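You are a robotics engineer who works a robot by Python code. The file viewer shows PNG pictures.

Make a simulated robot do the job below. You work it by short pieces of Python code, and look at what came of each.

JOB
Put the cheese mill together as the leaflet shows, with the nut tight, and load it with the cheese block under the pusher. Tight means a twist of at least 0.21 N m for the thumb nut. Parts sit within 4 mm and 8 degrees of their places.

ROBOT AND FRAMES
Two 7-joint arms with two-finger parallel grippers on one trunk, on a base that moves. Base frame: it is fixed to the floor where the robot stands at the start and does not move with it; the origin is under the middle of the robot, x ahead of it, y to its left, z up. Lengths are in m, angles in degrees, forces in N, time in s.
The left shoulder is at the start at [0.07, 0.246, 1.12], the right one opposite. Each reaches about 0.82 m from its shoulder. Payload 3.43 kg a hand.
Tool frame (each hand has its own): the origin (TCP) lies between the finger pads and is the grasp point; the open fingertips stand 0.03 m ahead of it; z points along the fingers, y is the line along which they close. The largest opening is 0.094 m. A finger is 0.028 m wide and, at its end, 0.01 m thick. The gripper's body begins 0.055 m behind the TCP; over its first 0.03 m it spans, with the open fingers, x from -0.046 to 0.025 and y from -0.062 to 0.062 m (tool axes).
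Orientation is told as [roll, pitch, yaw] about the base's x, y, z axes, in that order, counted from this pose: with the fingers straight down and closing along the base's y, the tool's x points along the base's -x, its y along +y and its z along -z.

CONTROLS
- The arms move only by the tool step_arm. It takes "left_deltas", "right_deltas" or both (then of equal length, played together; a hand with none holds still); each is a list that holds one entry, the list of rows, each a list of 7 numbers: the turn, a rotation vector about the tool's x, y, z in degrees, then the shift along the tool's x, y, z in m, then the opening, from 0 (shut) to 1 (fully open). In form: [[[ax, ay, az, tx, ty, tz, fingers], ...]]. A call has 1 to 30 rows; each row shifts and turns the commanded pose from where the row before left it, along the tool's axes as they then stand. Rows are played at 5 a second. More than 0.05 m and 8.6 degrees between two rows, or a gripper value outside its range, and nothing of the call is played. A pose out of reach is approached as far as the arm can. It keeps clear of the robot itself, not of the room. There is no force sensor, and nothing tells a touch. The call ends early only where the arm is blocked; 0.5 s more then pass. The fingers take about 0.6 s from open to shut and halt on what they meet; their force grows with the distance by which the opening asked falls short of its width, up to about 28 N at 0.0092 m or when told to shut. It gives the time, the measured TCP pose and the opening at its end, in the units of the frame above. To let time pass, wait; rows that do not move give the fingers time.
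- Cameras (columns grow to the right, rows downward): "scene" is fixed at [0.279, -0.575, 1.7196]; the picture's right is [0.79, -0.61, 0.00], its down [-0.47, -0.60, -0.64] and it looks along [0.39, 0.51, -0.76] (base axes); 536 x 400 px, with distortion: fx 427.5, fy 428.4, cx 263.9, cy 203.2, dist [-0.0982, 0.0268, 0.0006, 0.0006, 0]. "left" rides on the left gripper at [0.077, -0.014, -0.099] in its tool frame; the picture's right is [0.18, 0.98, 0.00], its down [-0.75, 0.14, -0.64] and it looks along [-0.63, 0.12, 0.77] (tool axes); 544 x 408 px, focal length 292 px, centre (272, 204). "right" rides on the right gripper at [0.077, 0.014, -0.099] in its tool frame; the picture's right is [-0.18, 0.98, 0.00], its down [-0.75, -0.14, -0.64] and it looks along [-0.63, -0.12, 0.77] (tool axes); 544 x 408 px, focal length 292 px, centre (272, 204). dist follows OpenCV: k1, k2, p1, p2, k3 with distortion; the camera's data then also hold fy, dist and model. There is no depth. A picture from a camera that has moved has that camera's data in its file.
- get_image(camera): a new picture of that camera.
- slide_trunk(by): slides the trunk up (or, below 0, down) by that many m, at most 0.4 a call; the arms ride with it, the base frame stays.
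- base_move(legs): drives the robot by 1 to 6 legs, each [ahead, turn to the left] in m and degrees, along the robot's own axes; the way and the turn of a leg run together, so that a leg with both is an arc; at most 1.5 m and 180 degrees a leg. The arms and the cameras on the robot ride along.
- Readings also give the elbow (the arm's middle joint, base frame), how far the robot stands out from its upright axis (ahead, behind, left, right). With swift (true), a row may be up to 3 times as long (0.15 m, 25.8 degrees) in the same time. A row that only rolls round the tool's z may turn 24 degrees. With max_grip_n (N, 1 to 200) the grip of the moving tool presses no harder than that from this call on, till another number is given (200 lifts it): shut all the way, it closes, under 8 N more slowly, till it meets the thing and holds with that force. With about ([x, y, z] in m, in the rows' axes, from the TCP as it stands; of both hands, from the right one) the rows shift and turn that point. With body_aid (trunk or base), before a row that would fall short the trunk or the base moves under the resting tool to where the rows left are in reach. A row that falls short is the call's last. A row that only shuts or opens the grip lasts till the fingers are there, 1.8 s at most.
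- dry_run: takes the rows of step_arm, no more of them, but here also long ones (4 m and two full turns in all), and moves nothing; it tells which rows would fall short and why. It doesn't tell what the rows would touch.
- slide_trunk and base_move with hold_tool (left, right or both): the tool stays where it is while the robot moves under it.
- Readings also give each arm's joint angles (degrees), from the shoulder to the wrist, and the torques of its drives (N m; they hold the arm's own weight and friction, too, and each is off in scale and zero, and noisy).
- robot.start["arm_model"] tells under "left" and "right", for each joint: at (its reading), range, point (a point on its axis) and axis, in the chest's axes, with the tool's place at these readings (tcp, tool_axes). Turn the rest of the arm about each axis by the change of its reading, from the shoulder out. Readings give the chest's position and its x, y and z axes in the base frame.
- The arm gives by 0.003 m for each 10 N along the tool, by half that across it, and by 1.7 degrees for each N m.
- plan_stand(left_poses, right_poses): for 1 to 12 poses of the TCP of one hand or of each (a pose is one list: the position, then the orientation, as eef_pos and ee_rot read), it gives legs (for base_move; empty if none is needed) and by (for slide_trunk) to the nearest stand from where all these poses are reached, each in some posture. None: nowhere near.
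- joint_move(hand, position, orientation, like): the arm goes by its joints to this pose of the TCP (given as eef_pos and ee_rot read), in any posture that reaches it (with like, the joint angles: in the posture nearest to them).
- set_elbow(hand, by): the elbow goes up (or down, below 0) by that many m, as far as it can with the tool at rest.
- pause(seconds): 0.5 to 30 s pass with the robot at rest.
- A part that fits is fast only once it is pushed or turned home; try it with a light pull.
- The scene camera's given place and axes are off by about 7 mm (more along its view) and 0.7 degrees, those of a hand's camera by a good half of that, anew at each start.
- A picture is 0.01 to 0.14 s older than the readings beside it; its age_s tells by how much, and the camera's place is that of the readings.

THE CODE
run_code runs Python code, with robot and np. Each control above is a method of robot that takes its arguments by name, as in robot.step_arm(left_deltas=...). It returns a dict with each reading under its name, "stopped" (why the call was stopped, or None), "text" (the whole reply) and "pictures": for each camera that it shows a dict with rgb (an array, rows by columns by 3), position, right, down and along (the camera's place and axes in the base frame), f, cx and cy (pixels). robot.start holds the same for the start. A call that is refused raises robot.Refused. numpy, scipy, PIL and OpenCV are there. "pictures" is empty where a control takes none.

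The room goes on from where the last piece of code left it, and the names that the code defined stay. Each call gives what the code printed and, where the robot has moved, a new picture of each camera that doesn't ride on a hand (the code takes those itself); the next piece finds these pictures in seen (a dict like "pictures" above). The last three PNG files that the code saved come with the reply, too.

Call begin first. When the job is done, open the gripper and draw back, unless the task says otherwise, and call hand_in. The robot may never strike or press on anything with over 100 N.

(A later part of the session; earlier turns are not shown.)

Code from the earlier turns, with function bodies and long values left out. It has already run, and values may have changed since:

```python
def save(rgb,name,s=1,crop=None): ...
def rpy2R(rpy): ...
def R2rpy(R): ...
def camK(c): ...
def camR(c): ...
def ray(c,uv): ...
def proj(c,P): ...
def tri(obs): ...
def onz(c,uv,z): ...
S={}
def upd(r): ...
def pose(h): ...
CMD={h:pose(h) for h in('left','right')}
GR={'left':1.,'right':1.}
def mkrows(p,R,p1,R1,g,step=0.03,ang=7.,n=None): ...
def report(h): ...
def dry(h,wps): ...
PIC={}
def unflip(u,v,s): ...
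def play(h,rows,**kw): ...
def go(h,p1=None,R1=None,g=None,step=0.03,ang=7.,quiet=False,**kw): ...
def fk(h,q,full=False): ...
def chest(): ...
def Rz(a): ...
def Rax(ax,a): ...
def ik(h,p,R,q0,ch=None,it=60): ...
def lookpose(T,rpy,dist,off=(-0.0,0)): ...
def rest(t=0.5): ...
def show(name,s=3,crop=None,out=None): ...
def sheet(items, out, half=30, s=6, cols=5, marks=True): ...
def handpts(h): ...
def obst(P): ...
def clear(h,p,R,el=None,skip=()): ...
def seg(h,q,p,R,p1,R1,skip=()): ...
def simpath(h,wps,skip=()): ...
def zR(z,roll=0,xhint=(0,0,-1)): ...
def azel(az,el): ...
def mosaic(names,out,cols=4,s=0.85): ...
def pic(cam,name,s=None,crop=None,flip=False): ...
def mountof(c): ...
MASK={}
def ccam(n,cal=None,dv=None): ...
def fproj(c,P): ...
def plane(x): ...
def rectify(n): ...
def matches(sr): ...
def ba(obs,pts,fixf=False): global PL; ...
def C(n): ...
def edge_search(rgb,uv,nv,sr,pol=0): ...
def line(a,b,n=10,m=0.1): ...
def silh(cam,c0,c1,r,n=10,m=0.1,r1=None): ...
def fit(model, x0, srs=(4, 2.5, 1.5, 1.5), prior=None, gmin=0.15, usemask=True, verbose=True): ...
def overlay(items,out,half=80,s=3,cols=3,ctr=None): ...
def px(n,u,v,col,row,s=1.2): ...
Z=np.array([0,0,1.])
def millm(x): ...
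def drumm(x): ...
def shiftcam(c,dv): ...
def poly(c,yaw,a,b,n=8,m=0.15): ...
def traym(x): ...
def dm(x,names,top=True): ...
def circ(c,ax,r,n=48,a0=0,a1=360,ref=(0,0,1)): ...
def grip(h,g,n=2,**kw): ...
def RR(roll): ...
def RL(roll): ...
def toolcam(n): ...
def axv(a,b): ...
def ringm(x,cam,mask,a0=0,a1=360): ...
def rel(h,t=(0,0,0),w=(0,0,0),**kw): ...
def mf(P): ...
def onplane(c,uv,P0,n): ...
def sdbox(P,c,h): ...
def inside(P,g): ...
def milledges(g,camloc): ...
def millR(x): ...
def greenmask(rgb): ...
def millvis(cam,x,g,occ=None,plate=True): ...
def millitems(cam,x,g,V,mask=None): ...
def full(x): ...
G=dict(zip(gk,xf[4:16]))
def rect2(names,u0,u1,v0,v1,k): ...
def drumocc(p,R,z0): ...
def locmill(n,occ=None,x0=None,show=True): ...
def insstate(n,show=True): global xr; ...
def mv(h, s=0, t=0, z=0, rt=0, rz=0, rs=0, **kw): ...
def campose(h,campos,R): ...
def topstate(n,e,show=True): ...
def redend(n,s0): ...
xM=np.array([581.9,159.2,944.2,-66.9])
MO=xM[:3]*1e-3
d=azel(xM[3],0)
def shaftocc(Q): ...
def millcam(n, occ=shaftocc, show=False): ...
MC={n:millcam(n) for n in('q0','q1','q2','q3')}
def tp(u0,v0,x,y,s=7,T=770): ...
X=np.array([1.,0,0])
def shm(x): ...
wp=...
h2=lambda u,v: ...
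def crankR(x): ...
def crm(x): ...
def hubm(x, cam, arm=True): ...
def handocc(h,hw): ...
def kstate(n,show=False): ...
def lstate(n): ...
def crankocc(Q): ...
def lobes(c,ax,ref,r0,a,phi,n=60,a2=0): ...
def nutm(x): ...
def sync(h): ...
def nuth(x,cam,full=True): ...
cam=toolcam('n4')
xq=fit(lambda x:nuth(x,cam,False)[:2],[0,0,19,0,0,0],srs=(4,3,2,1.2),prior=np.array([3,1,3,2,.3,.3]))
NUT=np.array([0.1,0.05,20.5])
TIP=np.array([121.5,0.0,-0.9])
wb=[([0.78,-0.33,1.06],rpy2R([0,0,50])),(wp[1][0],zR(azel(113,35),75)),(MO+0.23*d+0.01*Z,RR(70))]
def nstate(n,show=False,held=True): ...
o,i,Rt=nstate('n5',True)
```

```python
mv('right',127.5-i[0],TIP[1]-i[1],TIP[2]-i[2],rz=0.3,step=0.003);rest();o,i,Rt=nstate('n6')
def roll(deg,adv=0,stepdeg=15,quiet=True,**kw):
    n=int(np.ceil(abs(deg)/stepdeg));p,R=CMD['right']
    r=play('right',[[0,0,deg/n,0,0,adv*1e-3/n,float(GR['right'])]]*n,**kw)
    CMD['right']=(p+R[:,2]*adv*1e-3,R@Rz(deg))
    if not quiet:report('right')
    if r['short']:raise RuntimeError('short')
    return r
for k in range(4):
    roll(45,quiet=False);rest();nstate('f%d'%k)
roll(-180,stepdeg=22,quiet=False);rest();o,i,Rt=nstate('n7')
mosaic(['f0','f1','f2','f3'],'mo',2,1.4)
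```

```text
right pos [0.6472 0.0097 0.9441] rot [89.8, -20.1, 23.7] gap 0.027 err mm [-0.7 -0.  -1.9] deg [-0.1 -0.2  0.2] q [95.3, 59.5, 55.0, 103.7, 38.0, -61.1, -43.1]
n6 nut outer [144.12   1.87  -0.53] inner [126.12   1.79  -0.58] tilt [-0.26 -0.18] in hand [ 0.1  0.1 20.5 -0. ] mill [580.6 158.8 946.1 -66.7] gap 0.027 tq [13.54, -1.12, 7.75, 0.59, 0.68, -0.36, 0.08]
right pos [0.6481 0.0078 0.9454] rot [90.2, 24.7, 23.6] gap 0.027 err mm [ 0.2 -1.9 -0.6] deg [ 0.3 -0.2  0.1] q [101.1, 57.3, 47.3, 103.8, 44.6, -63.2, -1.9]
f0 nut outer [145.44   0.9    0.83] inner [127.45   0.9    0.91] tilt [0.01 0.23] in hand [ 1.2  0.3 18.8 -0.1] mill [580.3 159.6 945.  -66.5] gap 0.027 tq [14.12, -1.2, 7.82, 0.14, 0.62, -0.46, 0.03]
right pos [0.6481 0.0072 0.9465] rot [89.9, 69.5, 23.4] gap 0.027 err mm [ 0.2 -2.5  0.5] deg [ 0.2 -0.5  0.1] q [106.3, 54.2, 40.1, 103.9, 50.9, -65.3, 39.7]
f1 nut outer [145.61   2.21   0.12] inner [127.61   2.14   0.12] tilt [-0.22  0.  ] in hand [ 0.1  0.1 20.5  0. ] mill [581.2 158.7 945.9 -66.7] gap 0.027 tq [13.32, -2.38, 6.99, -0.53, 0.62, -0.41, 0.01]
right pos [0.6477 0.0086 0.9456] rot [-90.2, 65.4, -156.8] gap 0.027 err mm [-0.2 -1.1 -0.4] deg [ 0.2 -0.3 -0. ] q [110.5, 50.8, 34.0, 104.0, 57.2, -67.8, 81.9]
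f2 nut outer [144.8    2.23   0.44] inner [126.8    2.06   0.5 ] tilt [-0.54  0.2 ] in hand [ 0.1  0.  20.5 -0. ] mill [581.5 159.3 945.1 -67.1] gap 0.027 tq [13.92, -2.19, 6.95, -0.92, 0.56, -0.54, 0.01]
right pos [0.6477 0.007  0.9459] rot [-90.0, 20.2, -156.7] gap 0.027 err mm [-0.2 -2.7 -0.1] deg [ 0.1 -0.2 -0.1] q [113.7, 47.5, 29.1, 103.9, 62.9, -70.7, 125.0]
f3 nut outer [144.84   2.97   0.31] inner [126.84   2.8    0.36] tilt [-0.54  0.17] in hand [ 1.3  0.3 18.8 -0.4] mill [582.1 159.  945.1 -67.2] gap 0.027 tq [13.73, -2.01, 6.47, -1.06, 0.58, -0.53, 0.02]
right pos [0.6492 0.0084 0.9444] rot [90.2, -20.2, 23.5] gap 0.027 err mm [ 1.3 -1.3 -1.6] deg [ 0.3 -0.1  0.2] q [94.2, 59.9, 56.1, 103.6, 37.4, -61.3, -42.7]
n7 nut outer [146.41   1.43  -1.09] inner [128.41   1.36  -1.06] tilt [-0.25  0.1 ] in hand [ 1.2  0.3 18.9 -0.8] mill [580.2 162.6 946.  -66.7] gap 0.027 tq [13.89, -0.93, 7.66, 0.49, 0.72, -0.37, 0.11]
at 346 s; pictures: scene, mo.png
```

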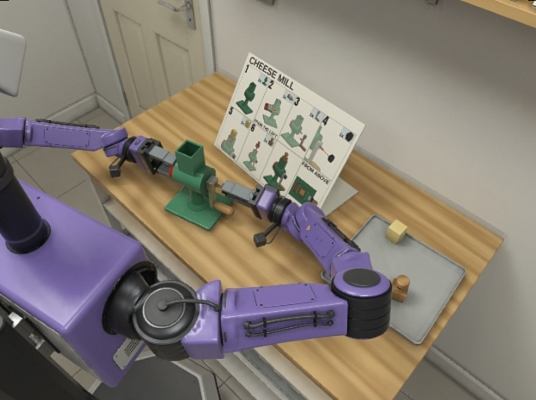

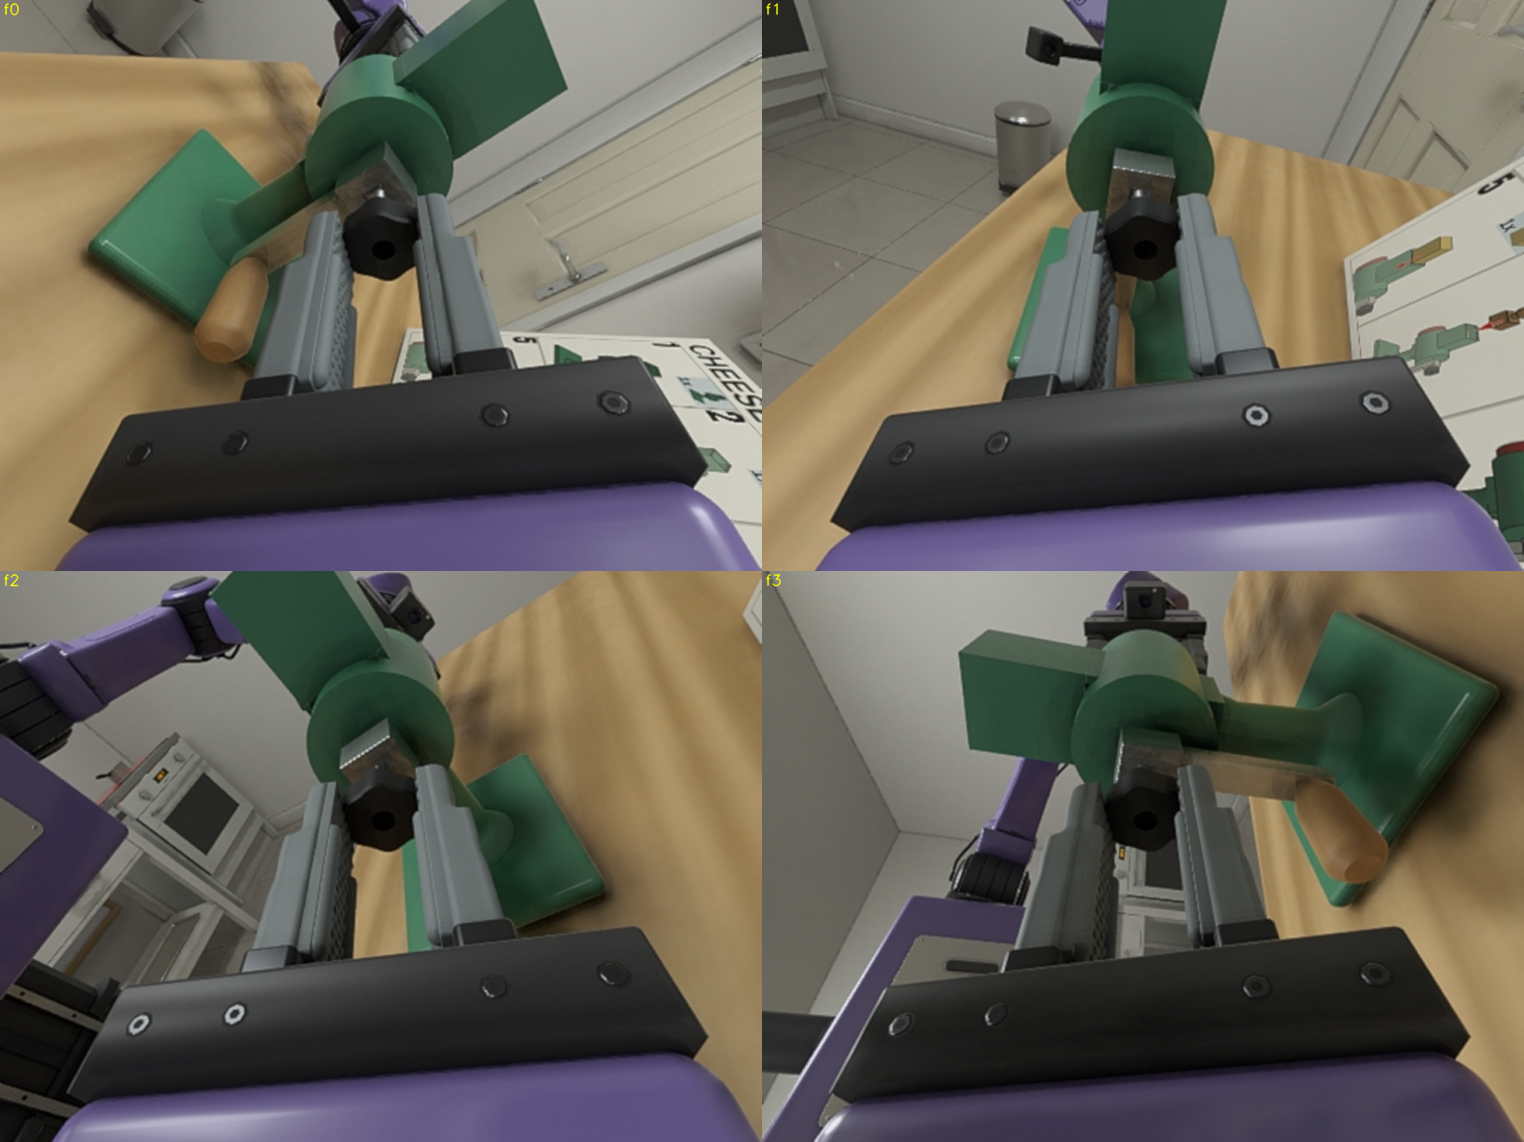

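```python
def gripocc(n,gap):
    p,R=PIC[n]['tools']['right']
    def occ(Q):
        q=(Q-p)@R;return crankocc(Q)|((abs(q[...,0])<0.017)&(abs(q[...,1])<gap/2+0.02)&(q[...,2]<0.036)&(q[...,2]>-0.06))
    return occ
names=['mr0','mr1','mr2','mr4','q0','q2','q3','q4','k16','n5','f0','f2','f3','n7','i2r','s1','h0r']
CC={n:C(n) for n in names};G2=dict(G);G2['ct']=90.5;G2['co']=24.
def vis2(n,g,x0=None):
    occ=gripocc(n,0.027) if n[0] in'nf' else (crankocc if n[0]=='k' else shaftocc)
    return [(k,r) for k,r in millvis(CC[n],xM if x0 is None else x0,g,occ) if not 10<=k<14]
VV={n:vis2(n,G2) for n in names};gk2=['L','Ro','sc','co','ct','pa','pb','pz']
def full2(x):
    g=dict(G2);g.update(zip(gk2,x[1:9]));out=[]
    for i,n in enumerate(names):out+=millitems(CC[n],np.r_[x[9+3*i:12+3*i],x[0]],g,VV[n],MASK['right'])
    return out
xf2=fit(full2,np.r_[-66.85,[G2[k] for k in gk2],np.tile([581.5,159.2,944.6],len(names))],srs=(4,2.5,1.5,1.2),prior=np.r_[.3,np.ones(8)*2,np.ones(3*len(names))*1.0])
G2.update(zip(gk2,xf2[1:9]));print({k:round(float(v),2) for k,v in G2.items()})
overlay(full2(xf2),'ov',120,2,5)
```

```text
x [ -66.63   83.64   34.92   39.8    23.8    89.76   74.89   58.91 -113.39  581.79  158.76  944.31  581.43  158.8   943.94  581.94  158.49  944.23  581.93
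  158.62  944.49  581.71  158.93  944.18  581.49  158.91  945.86  581.56  158.52  945.54  582.    158.44  944.06  581.44  158.23  944.99  581.79  160.26
  945.22  580.58  159.25  944.94  580.99  158.98  945.01  581.07  159.03  945.15  580.26  161.73  945.76  581.21  159.95  945.19  582.42  158.45  944.1
  580.78  161.04  944.  ] 
sd [0.02 0.09 0.03 0.07 0.02 0.08 0.17 0.08 0.13 0.05 0.36 0.09 0.05 0.3  0.06 0.06 0.28 0.08 0.06 0.29 0.27 0.12 0.24 0.1  0.06 0.24 0.08 0.04 0.23 0.03 0.05
 0.22 0.06 0.05 0.26 0.04 0.06 0.31 0.07 0.06 0.26 0.06 0.19 0.27 0.09 0.19 0.21 0.05 0.06 0.28 0.06 0.05 0.04 0.31 0.09 0.34 0.25 0.07 0.52 0.43] n 1558 med 0.14
{'L': 83.64, 'Ro': 34.92, 'Ri': 29.86, 'Rh': 7.37, 'sc': 39.8, 'co': 23.8, 'ci': 20.32, 'ct': 89.76, 'ps': 40.1, 'pa': 74.89, 'pb': 58.91, 'pz': -113.39}
at 346 s; pictures: none, as the robot has not moved
```

```python
G=G2;xM=np.array([581.5,159.1,944.7,-66.7])
HC=np.array([106.,0,-0.9])
def hubedges():
    E=[];c=[(1,1),(-1,1),(-1,-1),(1,-1)]
    for k in range(4):
        a,b=np.array([0,*c[k]])*13.,np.array([0,*c[(k+1)%4]])*13.
        E+=[line(HC+a,HC+b,10),line(HC+a-18*X,HC+b-18*X,10),line(HC+a,HC+a-18*X,6,0.2)]
    return E
HE=hubedges()
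def nfit(n,gap,nutS=None,show=False):
    cam=C(n);p,R=cam['tool'];Rm=millR(xM);cl=Rm.T@(cam['position']*1e3-xM[:3])
    def hand(Q):
        q=(Q-p)@R*1e3;m=((abs(q[...,0])<17)&(abs(q[...,1])<gap/2+18)&(abs(q[...,1])>gap/2-2)&(q[...,2]<34)&(q[...,2]>-60))
        L=(Q*1e3-xM[:3])@Rm;r=np.hypot(L[...,1],L[...,2]+0.9)
        if nutS is None:m|=(np.hypot(q[...,0],q[...,1])<17.5)&(q[...,2]>19)&(q[...,2]<33)|(np.hypot(q[...,0],q[...,1])<12)&(q[...,2]>19)&(q[...,2]<40)
        else:m|=(r<17.5)&(L[...,0]<nutS+1)&(L[...,0]>nutS-13)|(r<12)&(L[...,0]<nutS+1)&(L[...,0]>nutS-19)
        return m|((r<5.5)&(L[...,0]>106)&(L[...,0]<123))
    V=[(k,r) for k,r in millvis(cam,xM,G,lambda Q:hand(Q)|crankocc(Q)) if not 10<=k<14];VH=[]
    for k,P in enumerate(HE):
        u=cl-P;u/=np.linalg.norm(u,axis=1)[:,None];Q=P[:,None]+u[:,None]*np.arange(1,120,0.8)[None,:,None]
        hid=(sdbox(Q,HC-9*X,np.array([9,13,13]))<-0.05).any(1)|(sdbox(Q,np.array([93.5,0,-50]),np.array([7,8.5,40]))<0).any(1)|hand((Q@Rm.T+xM[:3])*1e-3).any(1)
        idx=np.where(~hid)[0]
        for run in np.split(idx,np.where(np.diff(idx)>1)[0]+1):
            if len(run)>=3:VH.append((k,run))
    mod=lambda x:millitems(cam,x,G,V,MASK['right'])+[(cam,None,(HE[k][r]@millR(x).T+x[:3])*1e-3) for k,r in VH]
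    x=fit(mod,xM,srs=(4,2.5,1.5,1.2),prior=np.array([3,3,3,0.15]),verbose=False)
    if show:overlay(mod(x),'ov_'+n,150,3,1)
    Rm=millR(x);pt,Rt=Rm.T@(p*1e3-x[:3]),Rm.T@R
    c=dict(cam);c['position']=Rm.T@(cam['position']-x[:3]*1e-3);c['R']=Rm.T@cam['R'];c['right'],c['down'],c['along']=c['R'].T;c['tool']=(pt*1e-3,Rt);MC[n]=c
    o=pt+Rt@NUT;i=o+Rt[:,2]*18
    print(n,'grip point',np.round(o,2),'inner',np.round(i,2),'tilt',np.round(np.degrees(Rt[1:,2]),2),'mill',np.round(x,1));return o,i,Rt
for n in('n6','f0','f1','f2','f3','n7'):o,i,Rt=nfit(n,27,show=n in('n7','f1'))
```

```text
n6 grip point [143.89   1.84  -0.4 ] inner [125.89   1.77  -0.45] tilt [-0.23 -0.18] mill [580.7 158.5 945.9 -66.6]
f0 grip point [145.22   1.14   0.78] inner [127.22   1.1    0.85] tilt [-0.14  0.23] mill [580.5 159.5 945.  -66.7]
f1 grip point [145.25   2.61   0.02] inner [127.25   2.48   0.02] tilt [-0.41  0.  ] mill [581.4 158.4 946.1 -66.9]
f2 grip point [144.38   2.14   0.39] inner [126.38   1.99   0.45] tilt [-0.47  0.2 ] mill [581.6 158.9 945.2 -67. ]
f3 grip point [145.06   2.96   0.37] inner [127.06   2.83   0.42] tilt [-0.39  0.17] mill [581.7 159.  945.1 -67. ]
n7 grip point [145.36   1.75  -0.74] inner [127.36   1.66  -0.71] tilt [-0.29  0.1 ] mill [580.4 161.6 945.6 -66.7]
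at 346 s; pictures: ov_f1.png, ov_n7.png
```

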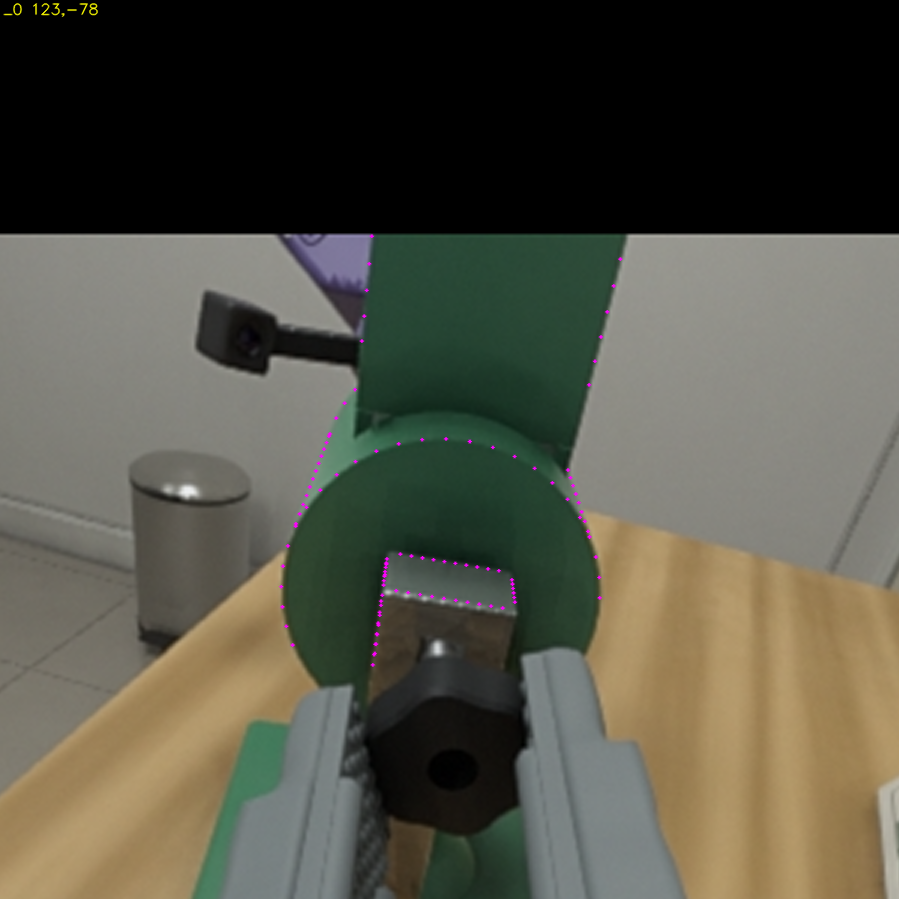

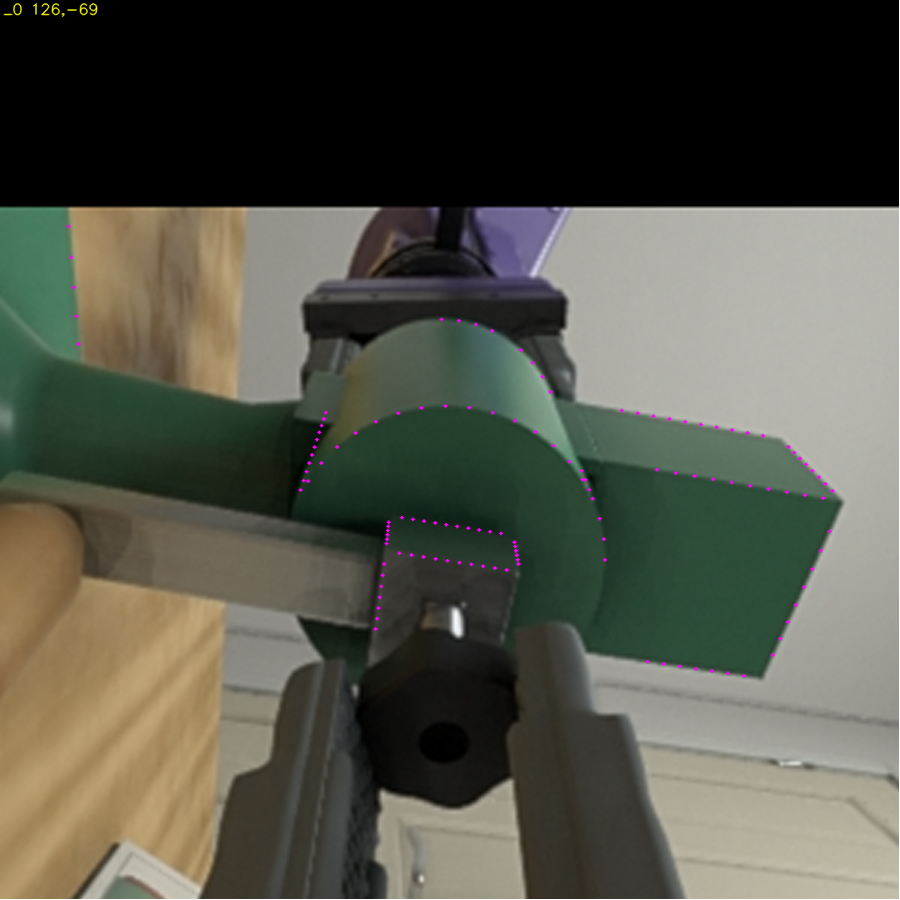

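```python
def nst(n,nutS=None,show=False):
    rest();pic('right',n);r=nfit(n,S['right_finger_gap']*1e3,nutS,show);print('    gap',S['right_finger_gap'],'tq',S['right_joint torques'],'L',S['left_joint torques']);return r
for k in range(5):
    et,ez=TIP[1]-i[1],TIP[2]-0.2-i[2]
    if k and max(abs(et),abs(ez))<0.45 and i[0]<124.5:break
    mv('right',-min(1.5,max(0,i[0]-123.3)),0.75*et,0.75*ez,step=0.001,quiet=True);o,i,Rt=nst('n8')
if max(abs(et),abs(ez))<0.7:
  for k in range(4):
    s0=i[0];mv('right',-2,step=0.0007,quiet=True);o,i,Rt=nst('n9')
    if s0-i[0]<0.6:break
show('n9',2)
```

```text
n8 grip point [143.81  -0.54  -0.74] inner [125.81  -0.63  -0.72] tilt [-0.28  0.04] mill [579.9 159.7 944.6 -66.6]
    gap 0.027 tq [13.43, -0.71, 8.1, 0.53, 0.73, -0.38, 0.03] L [12.17, 1.16, 7.36, 1.95, 0.37, -0.04, -0.14]
n8 grip point [142.24   0.62  -1.03] inner [124.24   0.55  -1.02] tilt [-0.22  0.04] mill [580.9 159.3 945.5 -66.6]
    gap 0.027 tq [13.91, -0.28, 7.67, 0.82, 0.67, -0.35, 0.07] L [12.12, 0.88, 7.44, 1.85, 0.38, -0.04, -0.14]
n8 grip point [140.9    0.25  -1.25] inner [122.9    0.19  -1.27] tilt [-0.19 -0.04] mill [581.1 158.9 945.  -66.6]
    gap 0.027 tq [13.45, -0.96, 7.71, 0.43, 0.68, -0.39, 0.01] L [12.19, 1.19, 7.4, 1.9, 0.38, -0.04, -0.15]
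n9 grip point [139.6   -0.26  -1.35] inner [121.6   -0.34  -1.31] tilt [-0.26  0.11] mill [580.6 159.  945.1 -66.7]
    gap 0.027 tq [13.92, -1.13, 7.77, 0.58, 0.7, -0.35, 0.11] L [12.08, 1.28, 7.4, 2.12, 0.38, -0.02, -0.15]
n9 grip point [136.91  -0.58  -1.32] inner [118.91  -0.67  -1.28] tilt [-0.29  0.11] mill [580.7 159.6 944.7 -66.6]
    gap 0.027 tq [13.38, -0.9, 7.52, 0.39, 0.72, -0.13, 0.04] L [12.17, 1.38, 7.49, 2.12, 0.38, -0.07, -0.14]
n9 grip point [135.54  -0.56  -0.86] inner [117.54  -0.62  -0.85] tilt [-0.19  0.04] mill [580.8 159.5 944.8 -66.6]
    gap 0.027 tq [13.69, -0.37, 8.13, 0.25, 0.87, -0.3, 0.05] L [12.39, 0.63, 7.32, 1.8, 0.36, -0.14, -0.1]
n9 grip point [133.36  -0.69  -0.73] inner [115.36  -0.74  -0.78] tilt [-0.16 -0.16] mill [581.6 159.6 945.4 -66.6]
    gap 0.027 tq [15.38, -1.52, 9.25, 0.6, 1.19, -0.29, 0.05] L [11.92, 0.87, 7.48, 2.17, 0.37, -0.08, -0.15]
at 355 s; pictures: scene, n9.png
```

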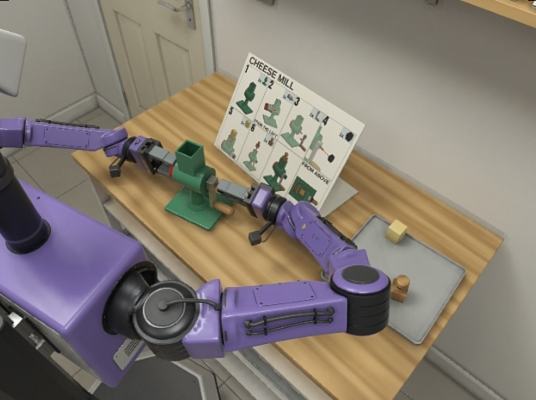

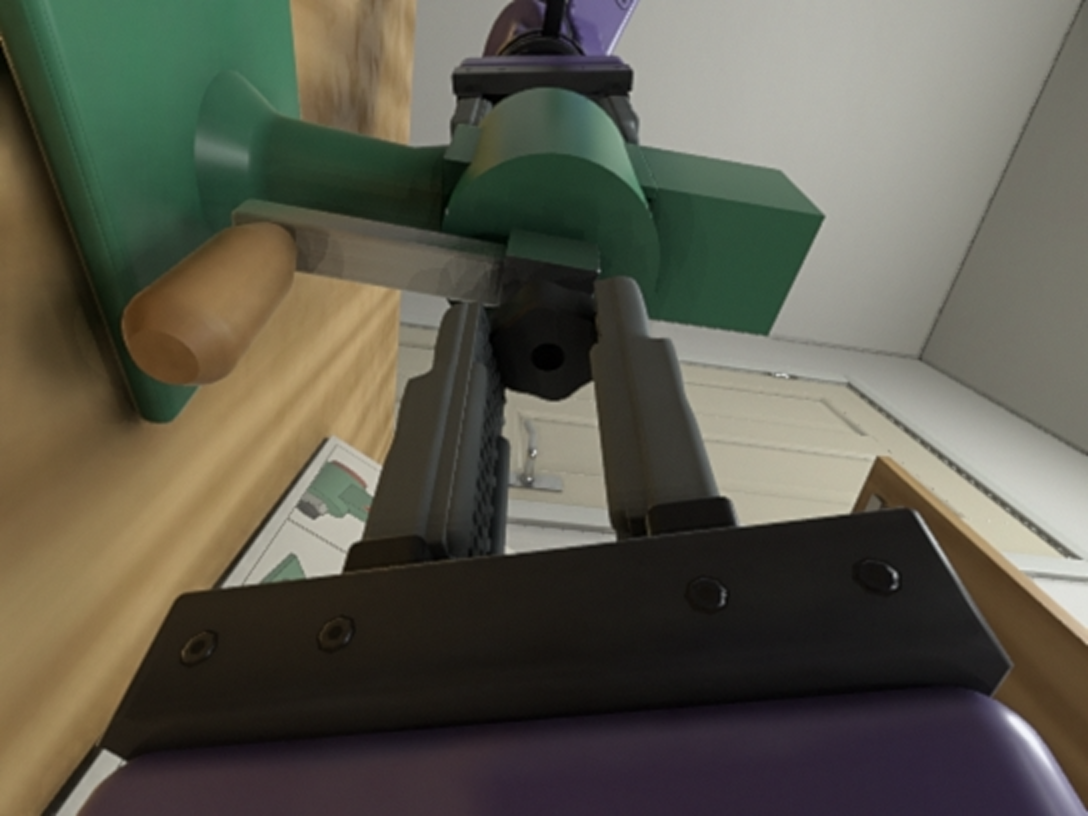

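```python
for k in range(6):
    s0=i[0];mv('right',-1.5,0.1,-0.15,step=0.0007,quiet=True);o,i,Rt=nst('n10')
    if s0-i[0]<0.5:break
sheet([(n,(272,165)) for n in('n8','n9','n10')],'sh',50,6,3)
```

```text
n10 grip point [131.85  -0.47  -0.9 ] inner [113.85  -0.55  -0.91] tilt [-0.27 -0.01] mill [580.5 158.7 946.  -66.5]
    gap 0.027 tq [14.06, -0.67, 8.74, 0.37, 0.97, -0.24, 0.04] L [12.28, 0.7, 7.37, 2.18, 0.32, -0.1, -0.13]
n10 grip point [129.75  -0.88  -1.17] inner [111.75  -0.97  -1.12] tilt [-0.3   0.15] mill [580.9 158.5 944.9 -66.4]
    gap 0.0272 tq [14.38, -0.58, 8.29, -0.42, 1.05, 0.11, 0.05] L [12.25, 1.17, 7.47, 2.33, 0.4, -0.18, -0.15]
n10 grip point [129.81  -1.05  -1.36] inner [111.81  -1.13  -1.26] tilt [-0.25  0.32] mill [581.6 159.  945.7 -66.5]
    gap 0.0272 tq [13.58, -1.04, 7.75, 0.13, 0.76, 0.25, 0.09] L [12.22, 0.93, 7.39, 2.49, 0.4, -0.14, -0.11]
at 359 s; pictures: scene, sh.png
```

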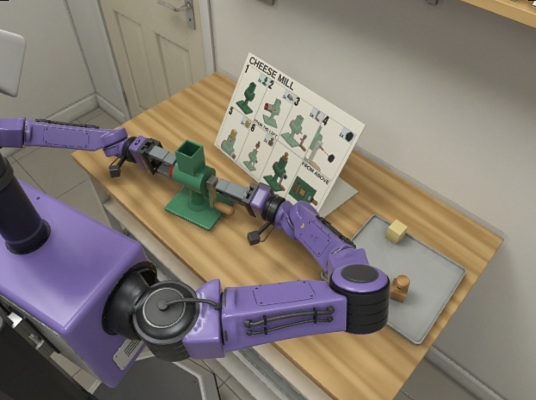

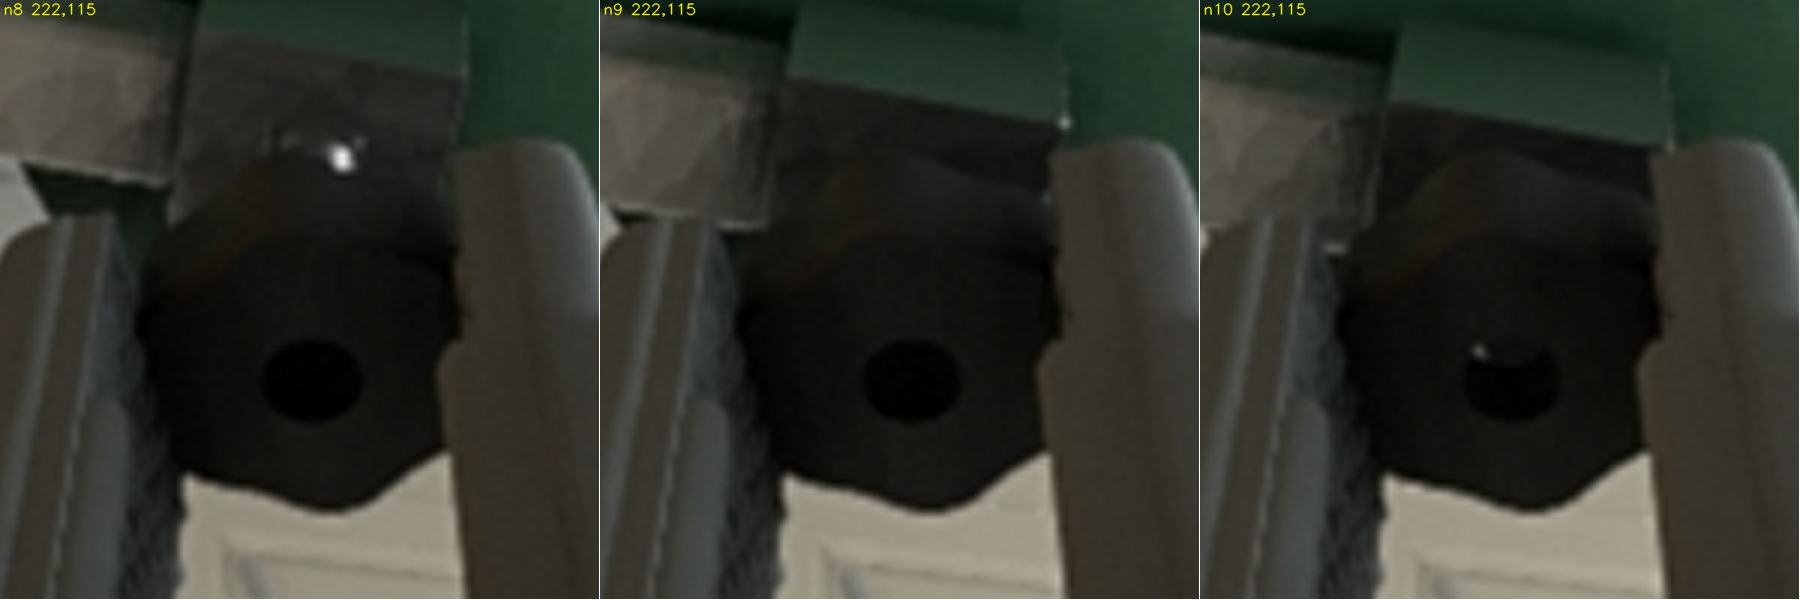

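```python
def tq():return S['right_joint torques'][6],S['left_joint torques'][6]
RO=70
def turn(deg,adv,n,lim=0.2):
    global RO
    for k in range(n):
        roll(deg,adv,stepdeg=8);RO+=deg;print('roll',RO,'j7',S['right_joint angles'][6],'tq R,L',tq(),'gap',S['right_finger_gap'])
        if abs(tq()[0]-0.05)>lim and abs(tq()[1]+0.14)>lim*0.6:print('TORQUE');return True
    return False
mv('right',0,0.5,0.1,quiet=True)
for k in range(4):
    t_=turn(15,0.08,3);o,i,Rt=nst('u%d'%k)
    if t_:break
sheet([('u%d'%j,(272,165)) for j in range(k+1)],'sh',60,4,4)
```

```text
roll 85 j7 -31.3 tq R,L (0.13, -0.15) gap 0.0272
roll 100 j7 -17.4 tq R,L (0.08, -0.12) gap 0.0272
roll 115 j7 -3.7 tq R,L (0.07, -0.17) gap 0.0272
u0 grip point [129.07  -0.7   -0.19] inner [111.07  -0.76  -0.1 ] tilt [-0.18  0.29] mill [581.4 157.9 945.4 -66.4]
    gap 0.0272 tq [13.85, -1.61, 7.59, -0.86, 0.96, 0.51, 0.08] L [12.13, 0.62, 7.57, 2.6, 0.42, -0.24, -0.17]
roll 130 j7 10.2 tq R,L (0.1, -0.19) gap 0.0272
roll 145 j7 24.3 tq R,L (0.1, -0.14) gap 0.0272
roll 160 j7 38.3 tq R,L (0.11, -0.19) gap 0.0272
u1 grip point [129.8    0.14   0.64] inner [111.8    0.04   0.72] tilt [-0.34  0.25] mill [580.9 159.8 943.8 -66.6]
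    gap 0.0272 tq [13.86, -2.08, 7.0, -1.08, 0.8, 0.17, 0.05] L [12.22, 0.61, 7.55, 2.37, 0.44, -0.14, -0.16]
roll 175 j7 52.1 tq R,L (0.07, -0.18) gap 0.0272
roll 190 j7 66.4 tq R,L (0.03, -0.11) gap 0.0272
roll 205 j7 80.6 tq R,L (0.08, -0.2) gap 0.0272
u2 grip point [128.74   1.33   0.27] inner [110.74   1.17   0.31] tilt [-0.51  0.13] mill [581.1 159.7 944.5 -66.9]
    gap 0.0272 tq [14.42, -3.12, 7.49, -0.86, 0.8, -0.13, 0.05] L [12.16, 0.57, 7.62, 2.38, 0.49, -0.07, -0.17]
roll 220 j7 94.6 tq R,L (0.09, -0.12) gap 0.0272
roll 235 j7 109.0 tq R,L (0.09, -0.18) gap 0.0272
roll 250 j7 123.3 tq R,L (0.11, -0.19) gap 0.0272
u3 grip point [129.1    2.01  -0.95] inner [111.1    1.79  -0.86] tilt [-0.69  0.26] mill [580.7 159.  946.2 -67. ]
    gap 0.0272 tq [13.35, -3.43, 6.21, -0.42, 0.25, -0.02, 0.04] L [11.93, 0.55, 7.46, 2.32, 0.42, -0.09, -0.17]
at 373 s; pictures: scene, sh.png
```

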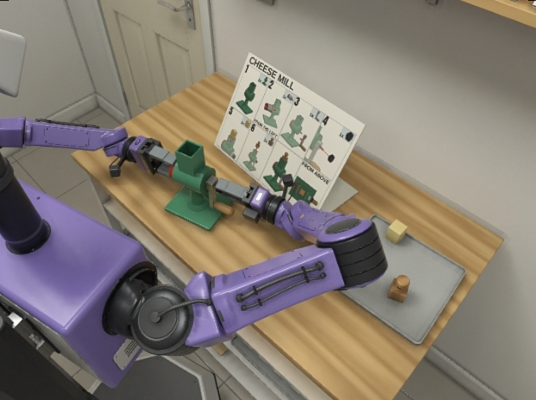

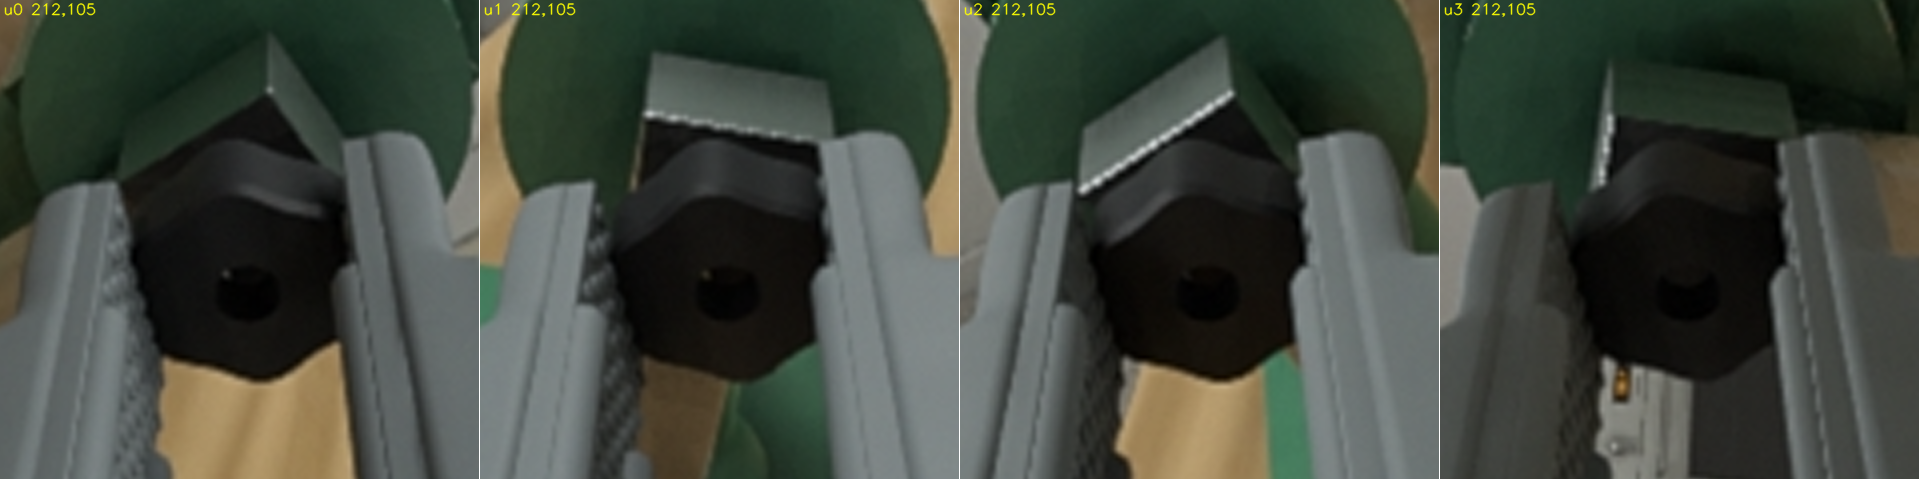

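```python
mv('right',0,-1.5,0,quiet=True);o,i,Rt=nst('u4')
mv('right',4,step=0.001);o,i,Rt=nst('u5');lstate('L7')
mv('right',-2.5,step=0.001);o,i,Rt=nst('u6')
def holes(names,out):
    for n in names:PIC['_'+n]=dict(rgb=np.clip(PIC[n]['rgb'].astype(float)*3,0,255).astype(np.uint8))
    sheet([('_'+n,(273,172)) for n in names],out,30,7,4)
    for n in names:del PIC['_'+n]
holes(['n10','u0','u1','u2','u3','u4','u5','u6'],'sh')
```

```text
u4 grip point [128.28   1.52  -0.99] inner [110.28   1.36  -0.91] tilt [-0.53  0.24] mill [582.7 158.5 944.5 -67. ]
    gap 0.0272 tq [12.38, -4.01, 5.84, 0.47, -0.05, -0.22, 0.01] L [11.93, 0.68, 7.28, 2.31, 0.4, 0.01, -0.17]
right pos [0.6406 0.0215 0.9439] rot [-90.1, 20.3, -156.5] gap 0.0272 err mm [-0.3  0.2 -1.2] deg [ 0.2 -0.2  0.1] q [111.6, 46.1, 30.9, 104.1, 63.7, -68.7, 122.8]
u5 grip point [128.73   1.62  -0.45] inner [110.73   1.43  -0.42] tilt [-0.6   0.11] mill [582.1 158.4 945.4 -67.1]
    gap 0.0272 tq [13.01, -0.54, 3.9, -1.69, -0.17, -0.68, 0.02] L [12.31, 3.18, 7.28, 1.23, 0.41, 0.05, -0.19]
  LEFT ring in hand [-0.57  0.15 18.91] ring in mill [-13.59  -0.27  -0.36] mill [581.7 159.7 943.5 -66.9] [12.31, 3.18, 7.28, 1.23, 0.41, 0.05, -0.19]
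right pos [0.6406 0.0215 0.9438] rot [-90.3, 20.3, -156.7] gap 0.0272 err mm [ 0.7 -2.1 -1.3] deg [ 0.4 -0.2  0. ] q [111.5, 45.9, 31.0, 104.0, 63.7, -68.7, 122.7]
u6 grip point [128.9    1.76  -0.64] inner [110.9    1.55  -0.58] tilt [-0.65  0.2 ] mill [581.8 158.6 945.5 -67.1]
    gap 0.0272 tq [12.9, -1.82, 4.83, -1.01, 0.02, -0.42, 0.07] L [12.48, 2.08, 7.44, 1.82, 0.4, -0.02, -0.17]
at 377 s; pictures: scene, sh.png
```

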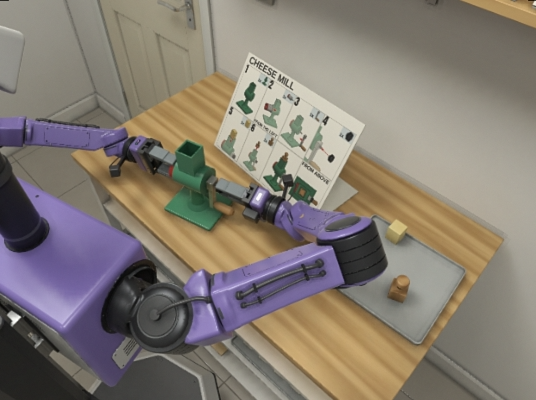

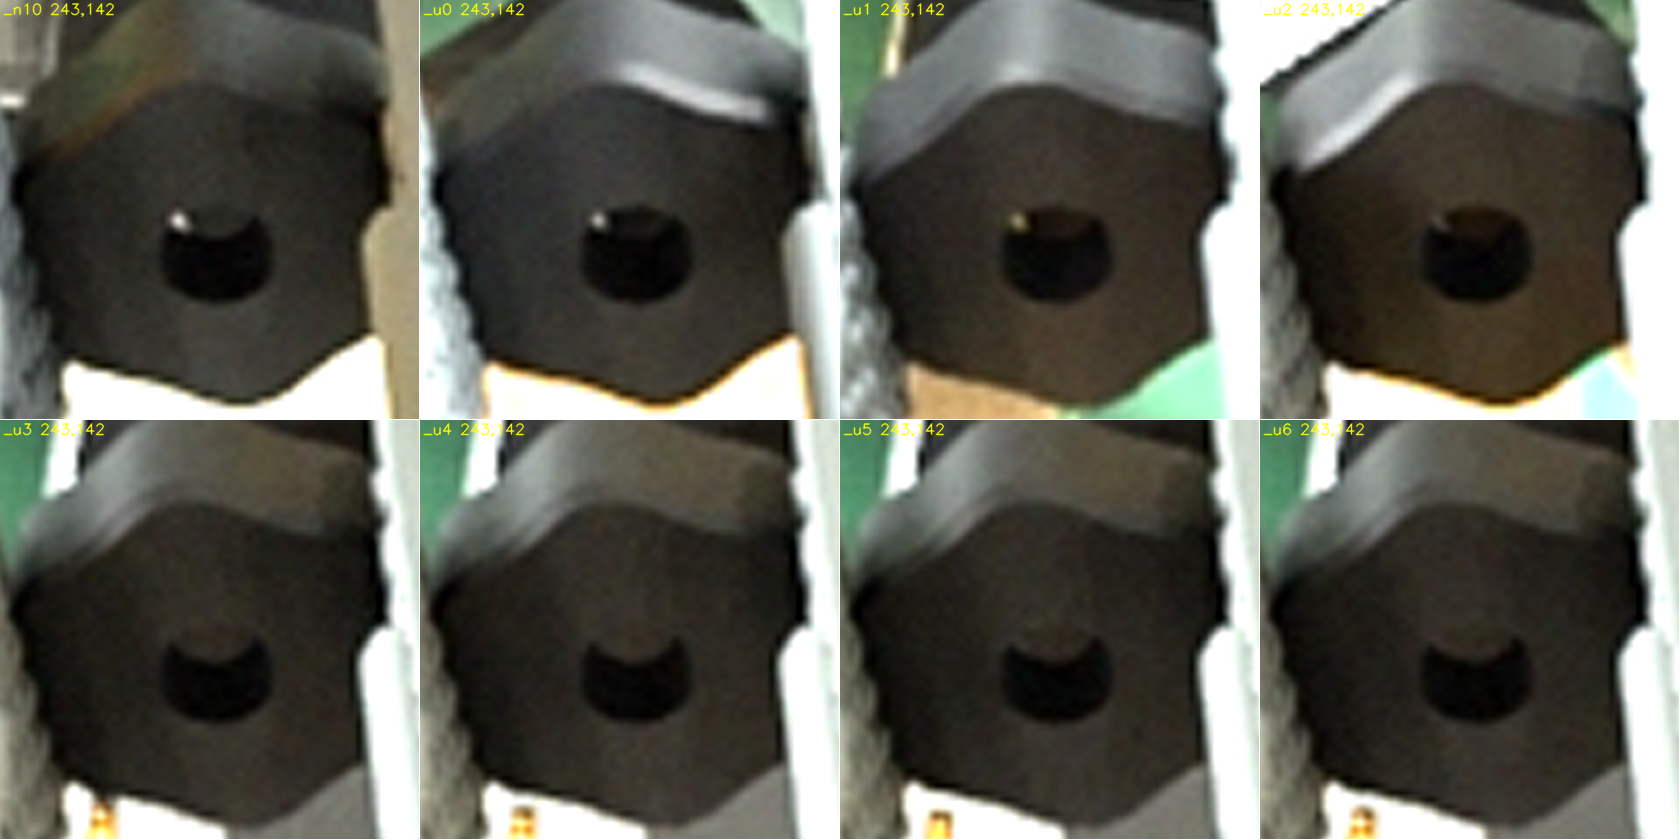

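```python
def nutin(n,show=False):
    tc=toolcam(n)
    y=fit(lambda y:nuth(y,tc,S['right_finger_gap']>0.035)[:1]+nuth(y,tc)[2:],np.r_[NUT,0,0,0],srs=(5,3,2,1.2),prior=np.array([2,2,2,5,.1,.1]),gmin=0.08,verbose=False)
    print('    nut in tool',np.round(y[:4],2))
    if show:overlay(nuth(y,tc),'ov_'+n,60,6,1)
    return y
nutS=128.9
grip('right',0.45,n=1);roll(-180,stepdeg=22.5);RO-=180
o,i,Rt=nst('v0',nutS);y=nutin('v0',True);lstate('L8');
```

```text
right pos [0.6413 0.0199 0.9423] rot [-90.3, 20.3, -156.7] gap 0.0418 err mm [ 1.4 -3.7 -2.8] deg [ 0.4 -0.2  0. ] q [111.4, 46.1, 30.9, 104.0, 63.6, -68.9, 122.7]
v0 grip point [129.88  -1.43  -1.47] inner [111.88  -1.42  -1.42] tilt [0.04 0.16] mill [581.8 158.6 944.1 -66.5]
    gap 0.0418 tq [14.11, -1.02, 7.53, 0.72, 0.67, -0.34, 0.1] L [12.08, 1.52, 7.68, 1.77, 0.52, 0.0, -0.16]
    nut in tool [-0.26  0.06 21.62 -0.24]
  LEFT ring in hand [-0.6   0.15 18.95] ring in mill [-14.63  -0.75  -0.24] mill [582.  158.8 942.8 -66.9] [12.08, 1.52, 7.68, 1.77, 0.52, 0.0, -0.16]
at 381 s; pictures: scene, ov_v0.png
```

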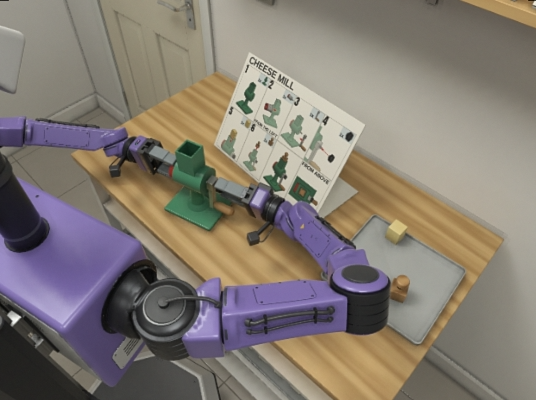

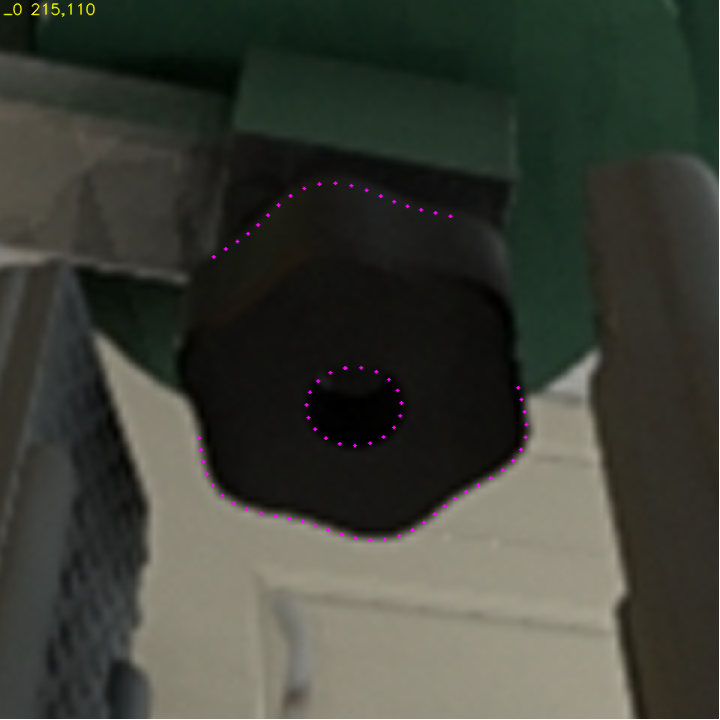

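```python
LOG=[];SK=1
def stroke(stepd=15,lim=0.17):
    global RO,nutS,y,SK
    rel('right',(np.clip(y[0],-2,2)*0.8,np.clip(y[1],-2,2)*0.8,np.clip(y[2]-20.3,-2,2)),(0,0,0),quiet=True)
    GR['right']=0;play('right',[[0,0,0,0,0,0,0.]]*2,max_grip_n=200);T=[]
    while RO<250-1e-6:
        f=stepd/180;mv('right',-0.75*f,-2.4*f*(RO>=160),-1.4*f*(RO<160),rs=-stepd,ang=8,quiet=True);RO+=stepd;nutS-=0.75*f
        T.append(tq());LOG.append((SK,RO,*tq()))
        if tq()[0]-0.07>lim or tq()[1]+0.16<-lim or S['right_finger_gap']>0.0282:
            print('TORQUE at',RO,T,S['right_finger_gap']);return True
    print('stroke',SK,'R',[t[0] for t in T],'L',[t[1] for t in T],'gap',S['right_finger_gap']);SK+=1
    nst('w%d'%SK);return False
def rewind():
    global RO,y
    GR['right']=0.45;play('right',[[0,0,0,0,0,0,0.45]]*2);roll(-180,stepdeg=22.5);RO-=180;mv('right',0,1.2,0.7,quiet=True)
    nst('v%d'%SK,nutS);y=nutin('v%d'%SK)
for k in range(2):
    if stroke():break
    rewind()
holes(['v%d'%j for j in [0]+list(range(2,SK+1))],'sh')
```

```text
stroke 1 R [0.1, 0.13, 0.08, 0.11, 0.11, 0.02, 0.06, 0.08, 0.11, 0.08, 0.04, 0.01] L [-0.22, -0.16, -0.18, -0.11, -0.2, -0.25, -0.12, -0.12, -0.19, -0.14, -0.2, -0.27] gap 0.0271
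w2 grip point [126.41   0.43  -1.2 ] inner [108.41   0.38  -1.08] tilt [-0.17  0.4 ] mill [582.4 157.8 944.5 -67.2]
    gap 0.0271 tq [11.6, -1.94, 3.88, -1.27, -0.13, -0.08, 0.06] L [11.74, 1.99, 6.93, 2.17, 0.26, -0.25, -0.18]
v2 grip point [128.54  -0.68  -1.77] inner [110.54  -0.53  -1.74] tilt [0.46 0.09] mill [581.5 158.5 945.5 -66.5]
    gap 0.0419 tq [12.93, -1.18, 7.66, 0.31, 0.66, -0.36, 0.07] L [12.2, 1.29, 7.61, 1.89, 0.45, -0.11, -0.14]
    nut in tool [ 0.13  0.05 20.52 -0.  ]
stroke 2 R [0.08, 0.1, 0.11, 0.09, 0.17, 0.07, 0.05, 0.08, 0.06, 0.1, 0.07, 0.0] L [-0.18, -0.14, -0.13, -0.16, -0.16, -0.15, -0.14, -0.11, -0.15, -0.21, -0.18, -0.15] gap 0.0269
w3 grip point [127.22   0.68  -1.14] inner [109.22   0.47  -1.05] tilt [-0.65  0.29] mill [581.6 159.7 945.5 -67.2]
    gap 0.0269 tq [12.59, -1.67, 4.45, -0.63, -0.23, -0.58, 0.02] L [12.33, 2.33, 7.31, 1.68, 0.36, -0.11, -0.17]
v3 grip point [128.59  -0.35  -2.81] inner [110.59  -0.35  -2.82] tilt [ 0.   -0.03] mill [581.4 158.1 945.4 -66.5]
    gap 0.0419 tq [13.88, -0.74, 7.78, 0.69, 0.62, -0.4, 0.06] L [12.16, 1.32, 7.56, 1.91, 0.48, -0.11, -0.15]
    nut in tool [ 0.11  1.93 22.35 -0.01]
at 415 s; pictures: scene, sh.png
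```

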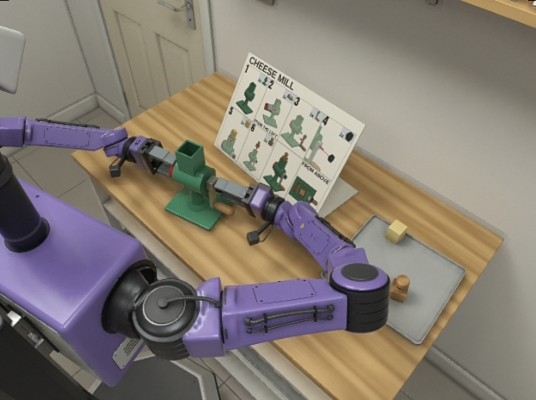

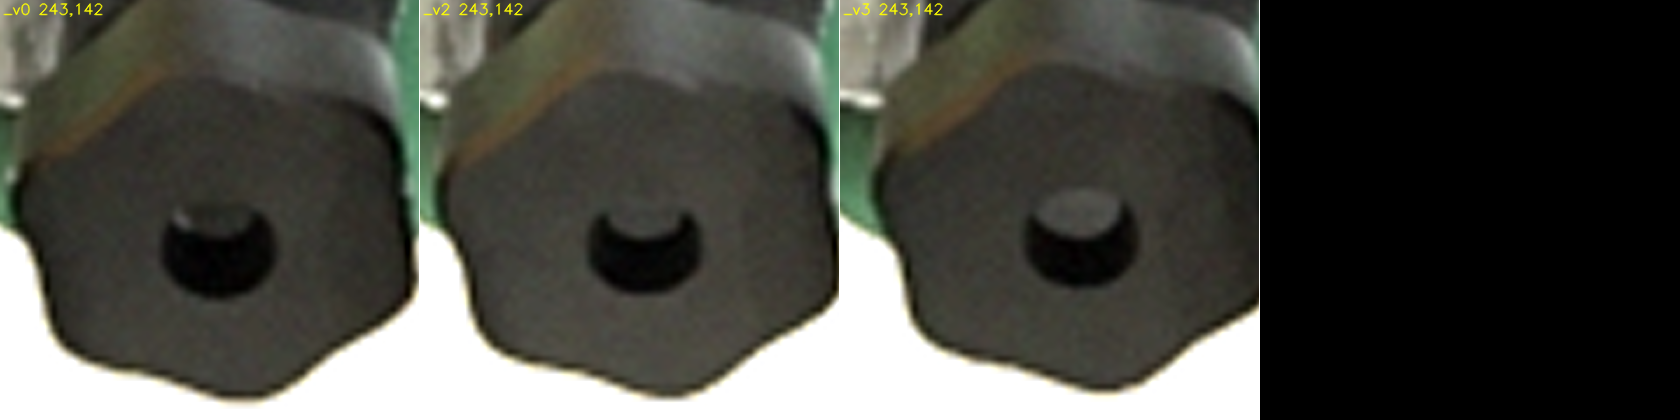

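```python
nutS=126.7
for k in range(2):
    if stroke(10):break
    rewind()
holes(['v%d'%j for j in range(3,SK+1)],'sh')
```

```text
stroke 3 R [0.13, 0.05, 0.11, 0.08, 0.12, 0.11, 0.11, 0.09, 0.1, 0.1, 0.06, 0.07, 0.1, 0.06, 0.06, 0.07, 0.03, 0.11] L [-0.14, -0.14, -0.14, -0.19, -0.16, -0.13, -0.17, -0.17, -0.17, -0.13, -0.21, -0.19, -0.19, -0.2, -0.21, -0.15, -0.22, -0.13] gap 0.027
w4 grip point [125.61   0.54  -0.59] inner [107.61   0.59  -0.54] tilt [0.16 0.18] mill [582.1 159.1 945.3 -67.1]
    gap 0.027 tq [13.63, -1.13, 5.21, -0.6, -0.08, -1.16, 0.07] L [12.14, 2.65, 7.39, 1.02, 0.43, 0.08, -0.15]
v4 grip point [127.29  -2.21  -0.37] inner [109.29  -2.04  -0.38] tilt [ 0.53 -0.03] mill [581.1 159.1 945.1 -66.5]
    gap 0.0419 tq [13.49, -1.06, 7.92, 0.62, 0.64, -0.41, 0.06] L [12.44, 1.42, 7.74, 1.92, 0.48, -0.15, -0.15]
    nut in tool [ 0.1  -0.01 20.49  0.  ]
stroke 4 R [0.15, 0.17, 0.14, 0.08, 0.09, 0.11, 0.1, 0.08, 0.07, 0.14, 0.1, 0.07, 0.07, 0.05, 0.07, 0.07, 0.1, 0.07] L [-0.14, -0.14, -0.22, -0.2, -0.16, -0.15, -0.16, -0.12, -0.12, -0.19, -0.12, -0.12, -0.11, -0.17, -0.11, -0.1, -0.18, -0.1] gap 0.0273
w5 grip point [126.15   0.71   0.04] inner [108.15   0.7    0.04] tilt [-0.04 -0.01] mill [581.5 159.3 945.  -67. ]
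    gap 0.0273 tq [13.5, -3.1, 5.73, 1.45, -0.52, -1.51, 0.05] L [12.04, 1.55, 7.13, 1.15, 0.36, 0.2, -0.14]
v5 grip point [126.22  -2.41   1.37] inner [108.22  -2.46   1.37] tilt [-0.14  0.02] mill [581.6 160.1 944.8 -66.6]
    gap 0.0419 tq [13.19, -1.31, 7.87, 0.25, 0.7, -0.46, 0.05] L [12.39, 1.28, 7.72, 2.09, 0.53, -0.24, -0.13]
    nut in tool [ 0.1  -0.01 20.49  0.  ]
at 459 s; pictures: scene, sh.png
```

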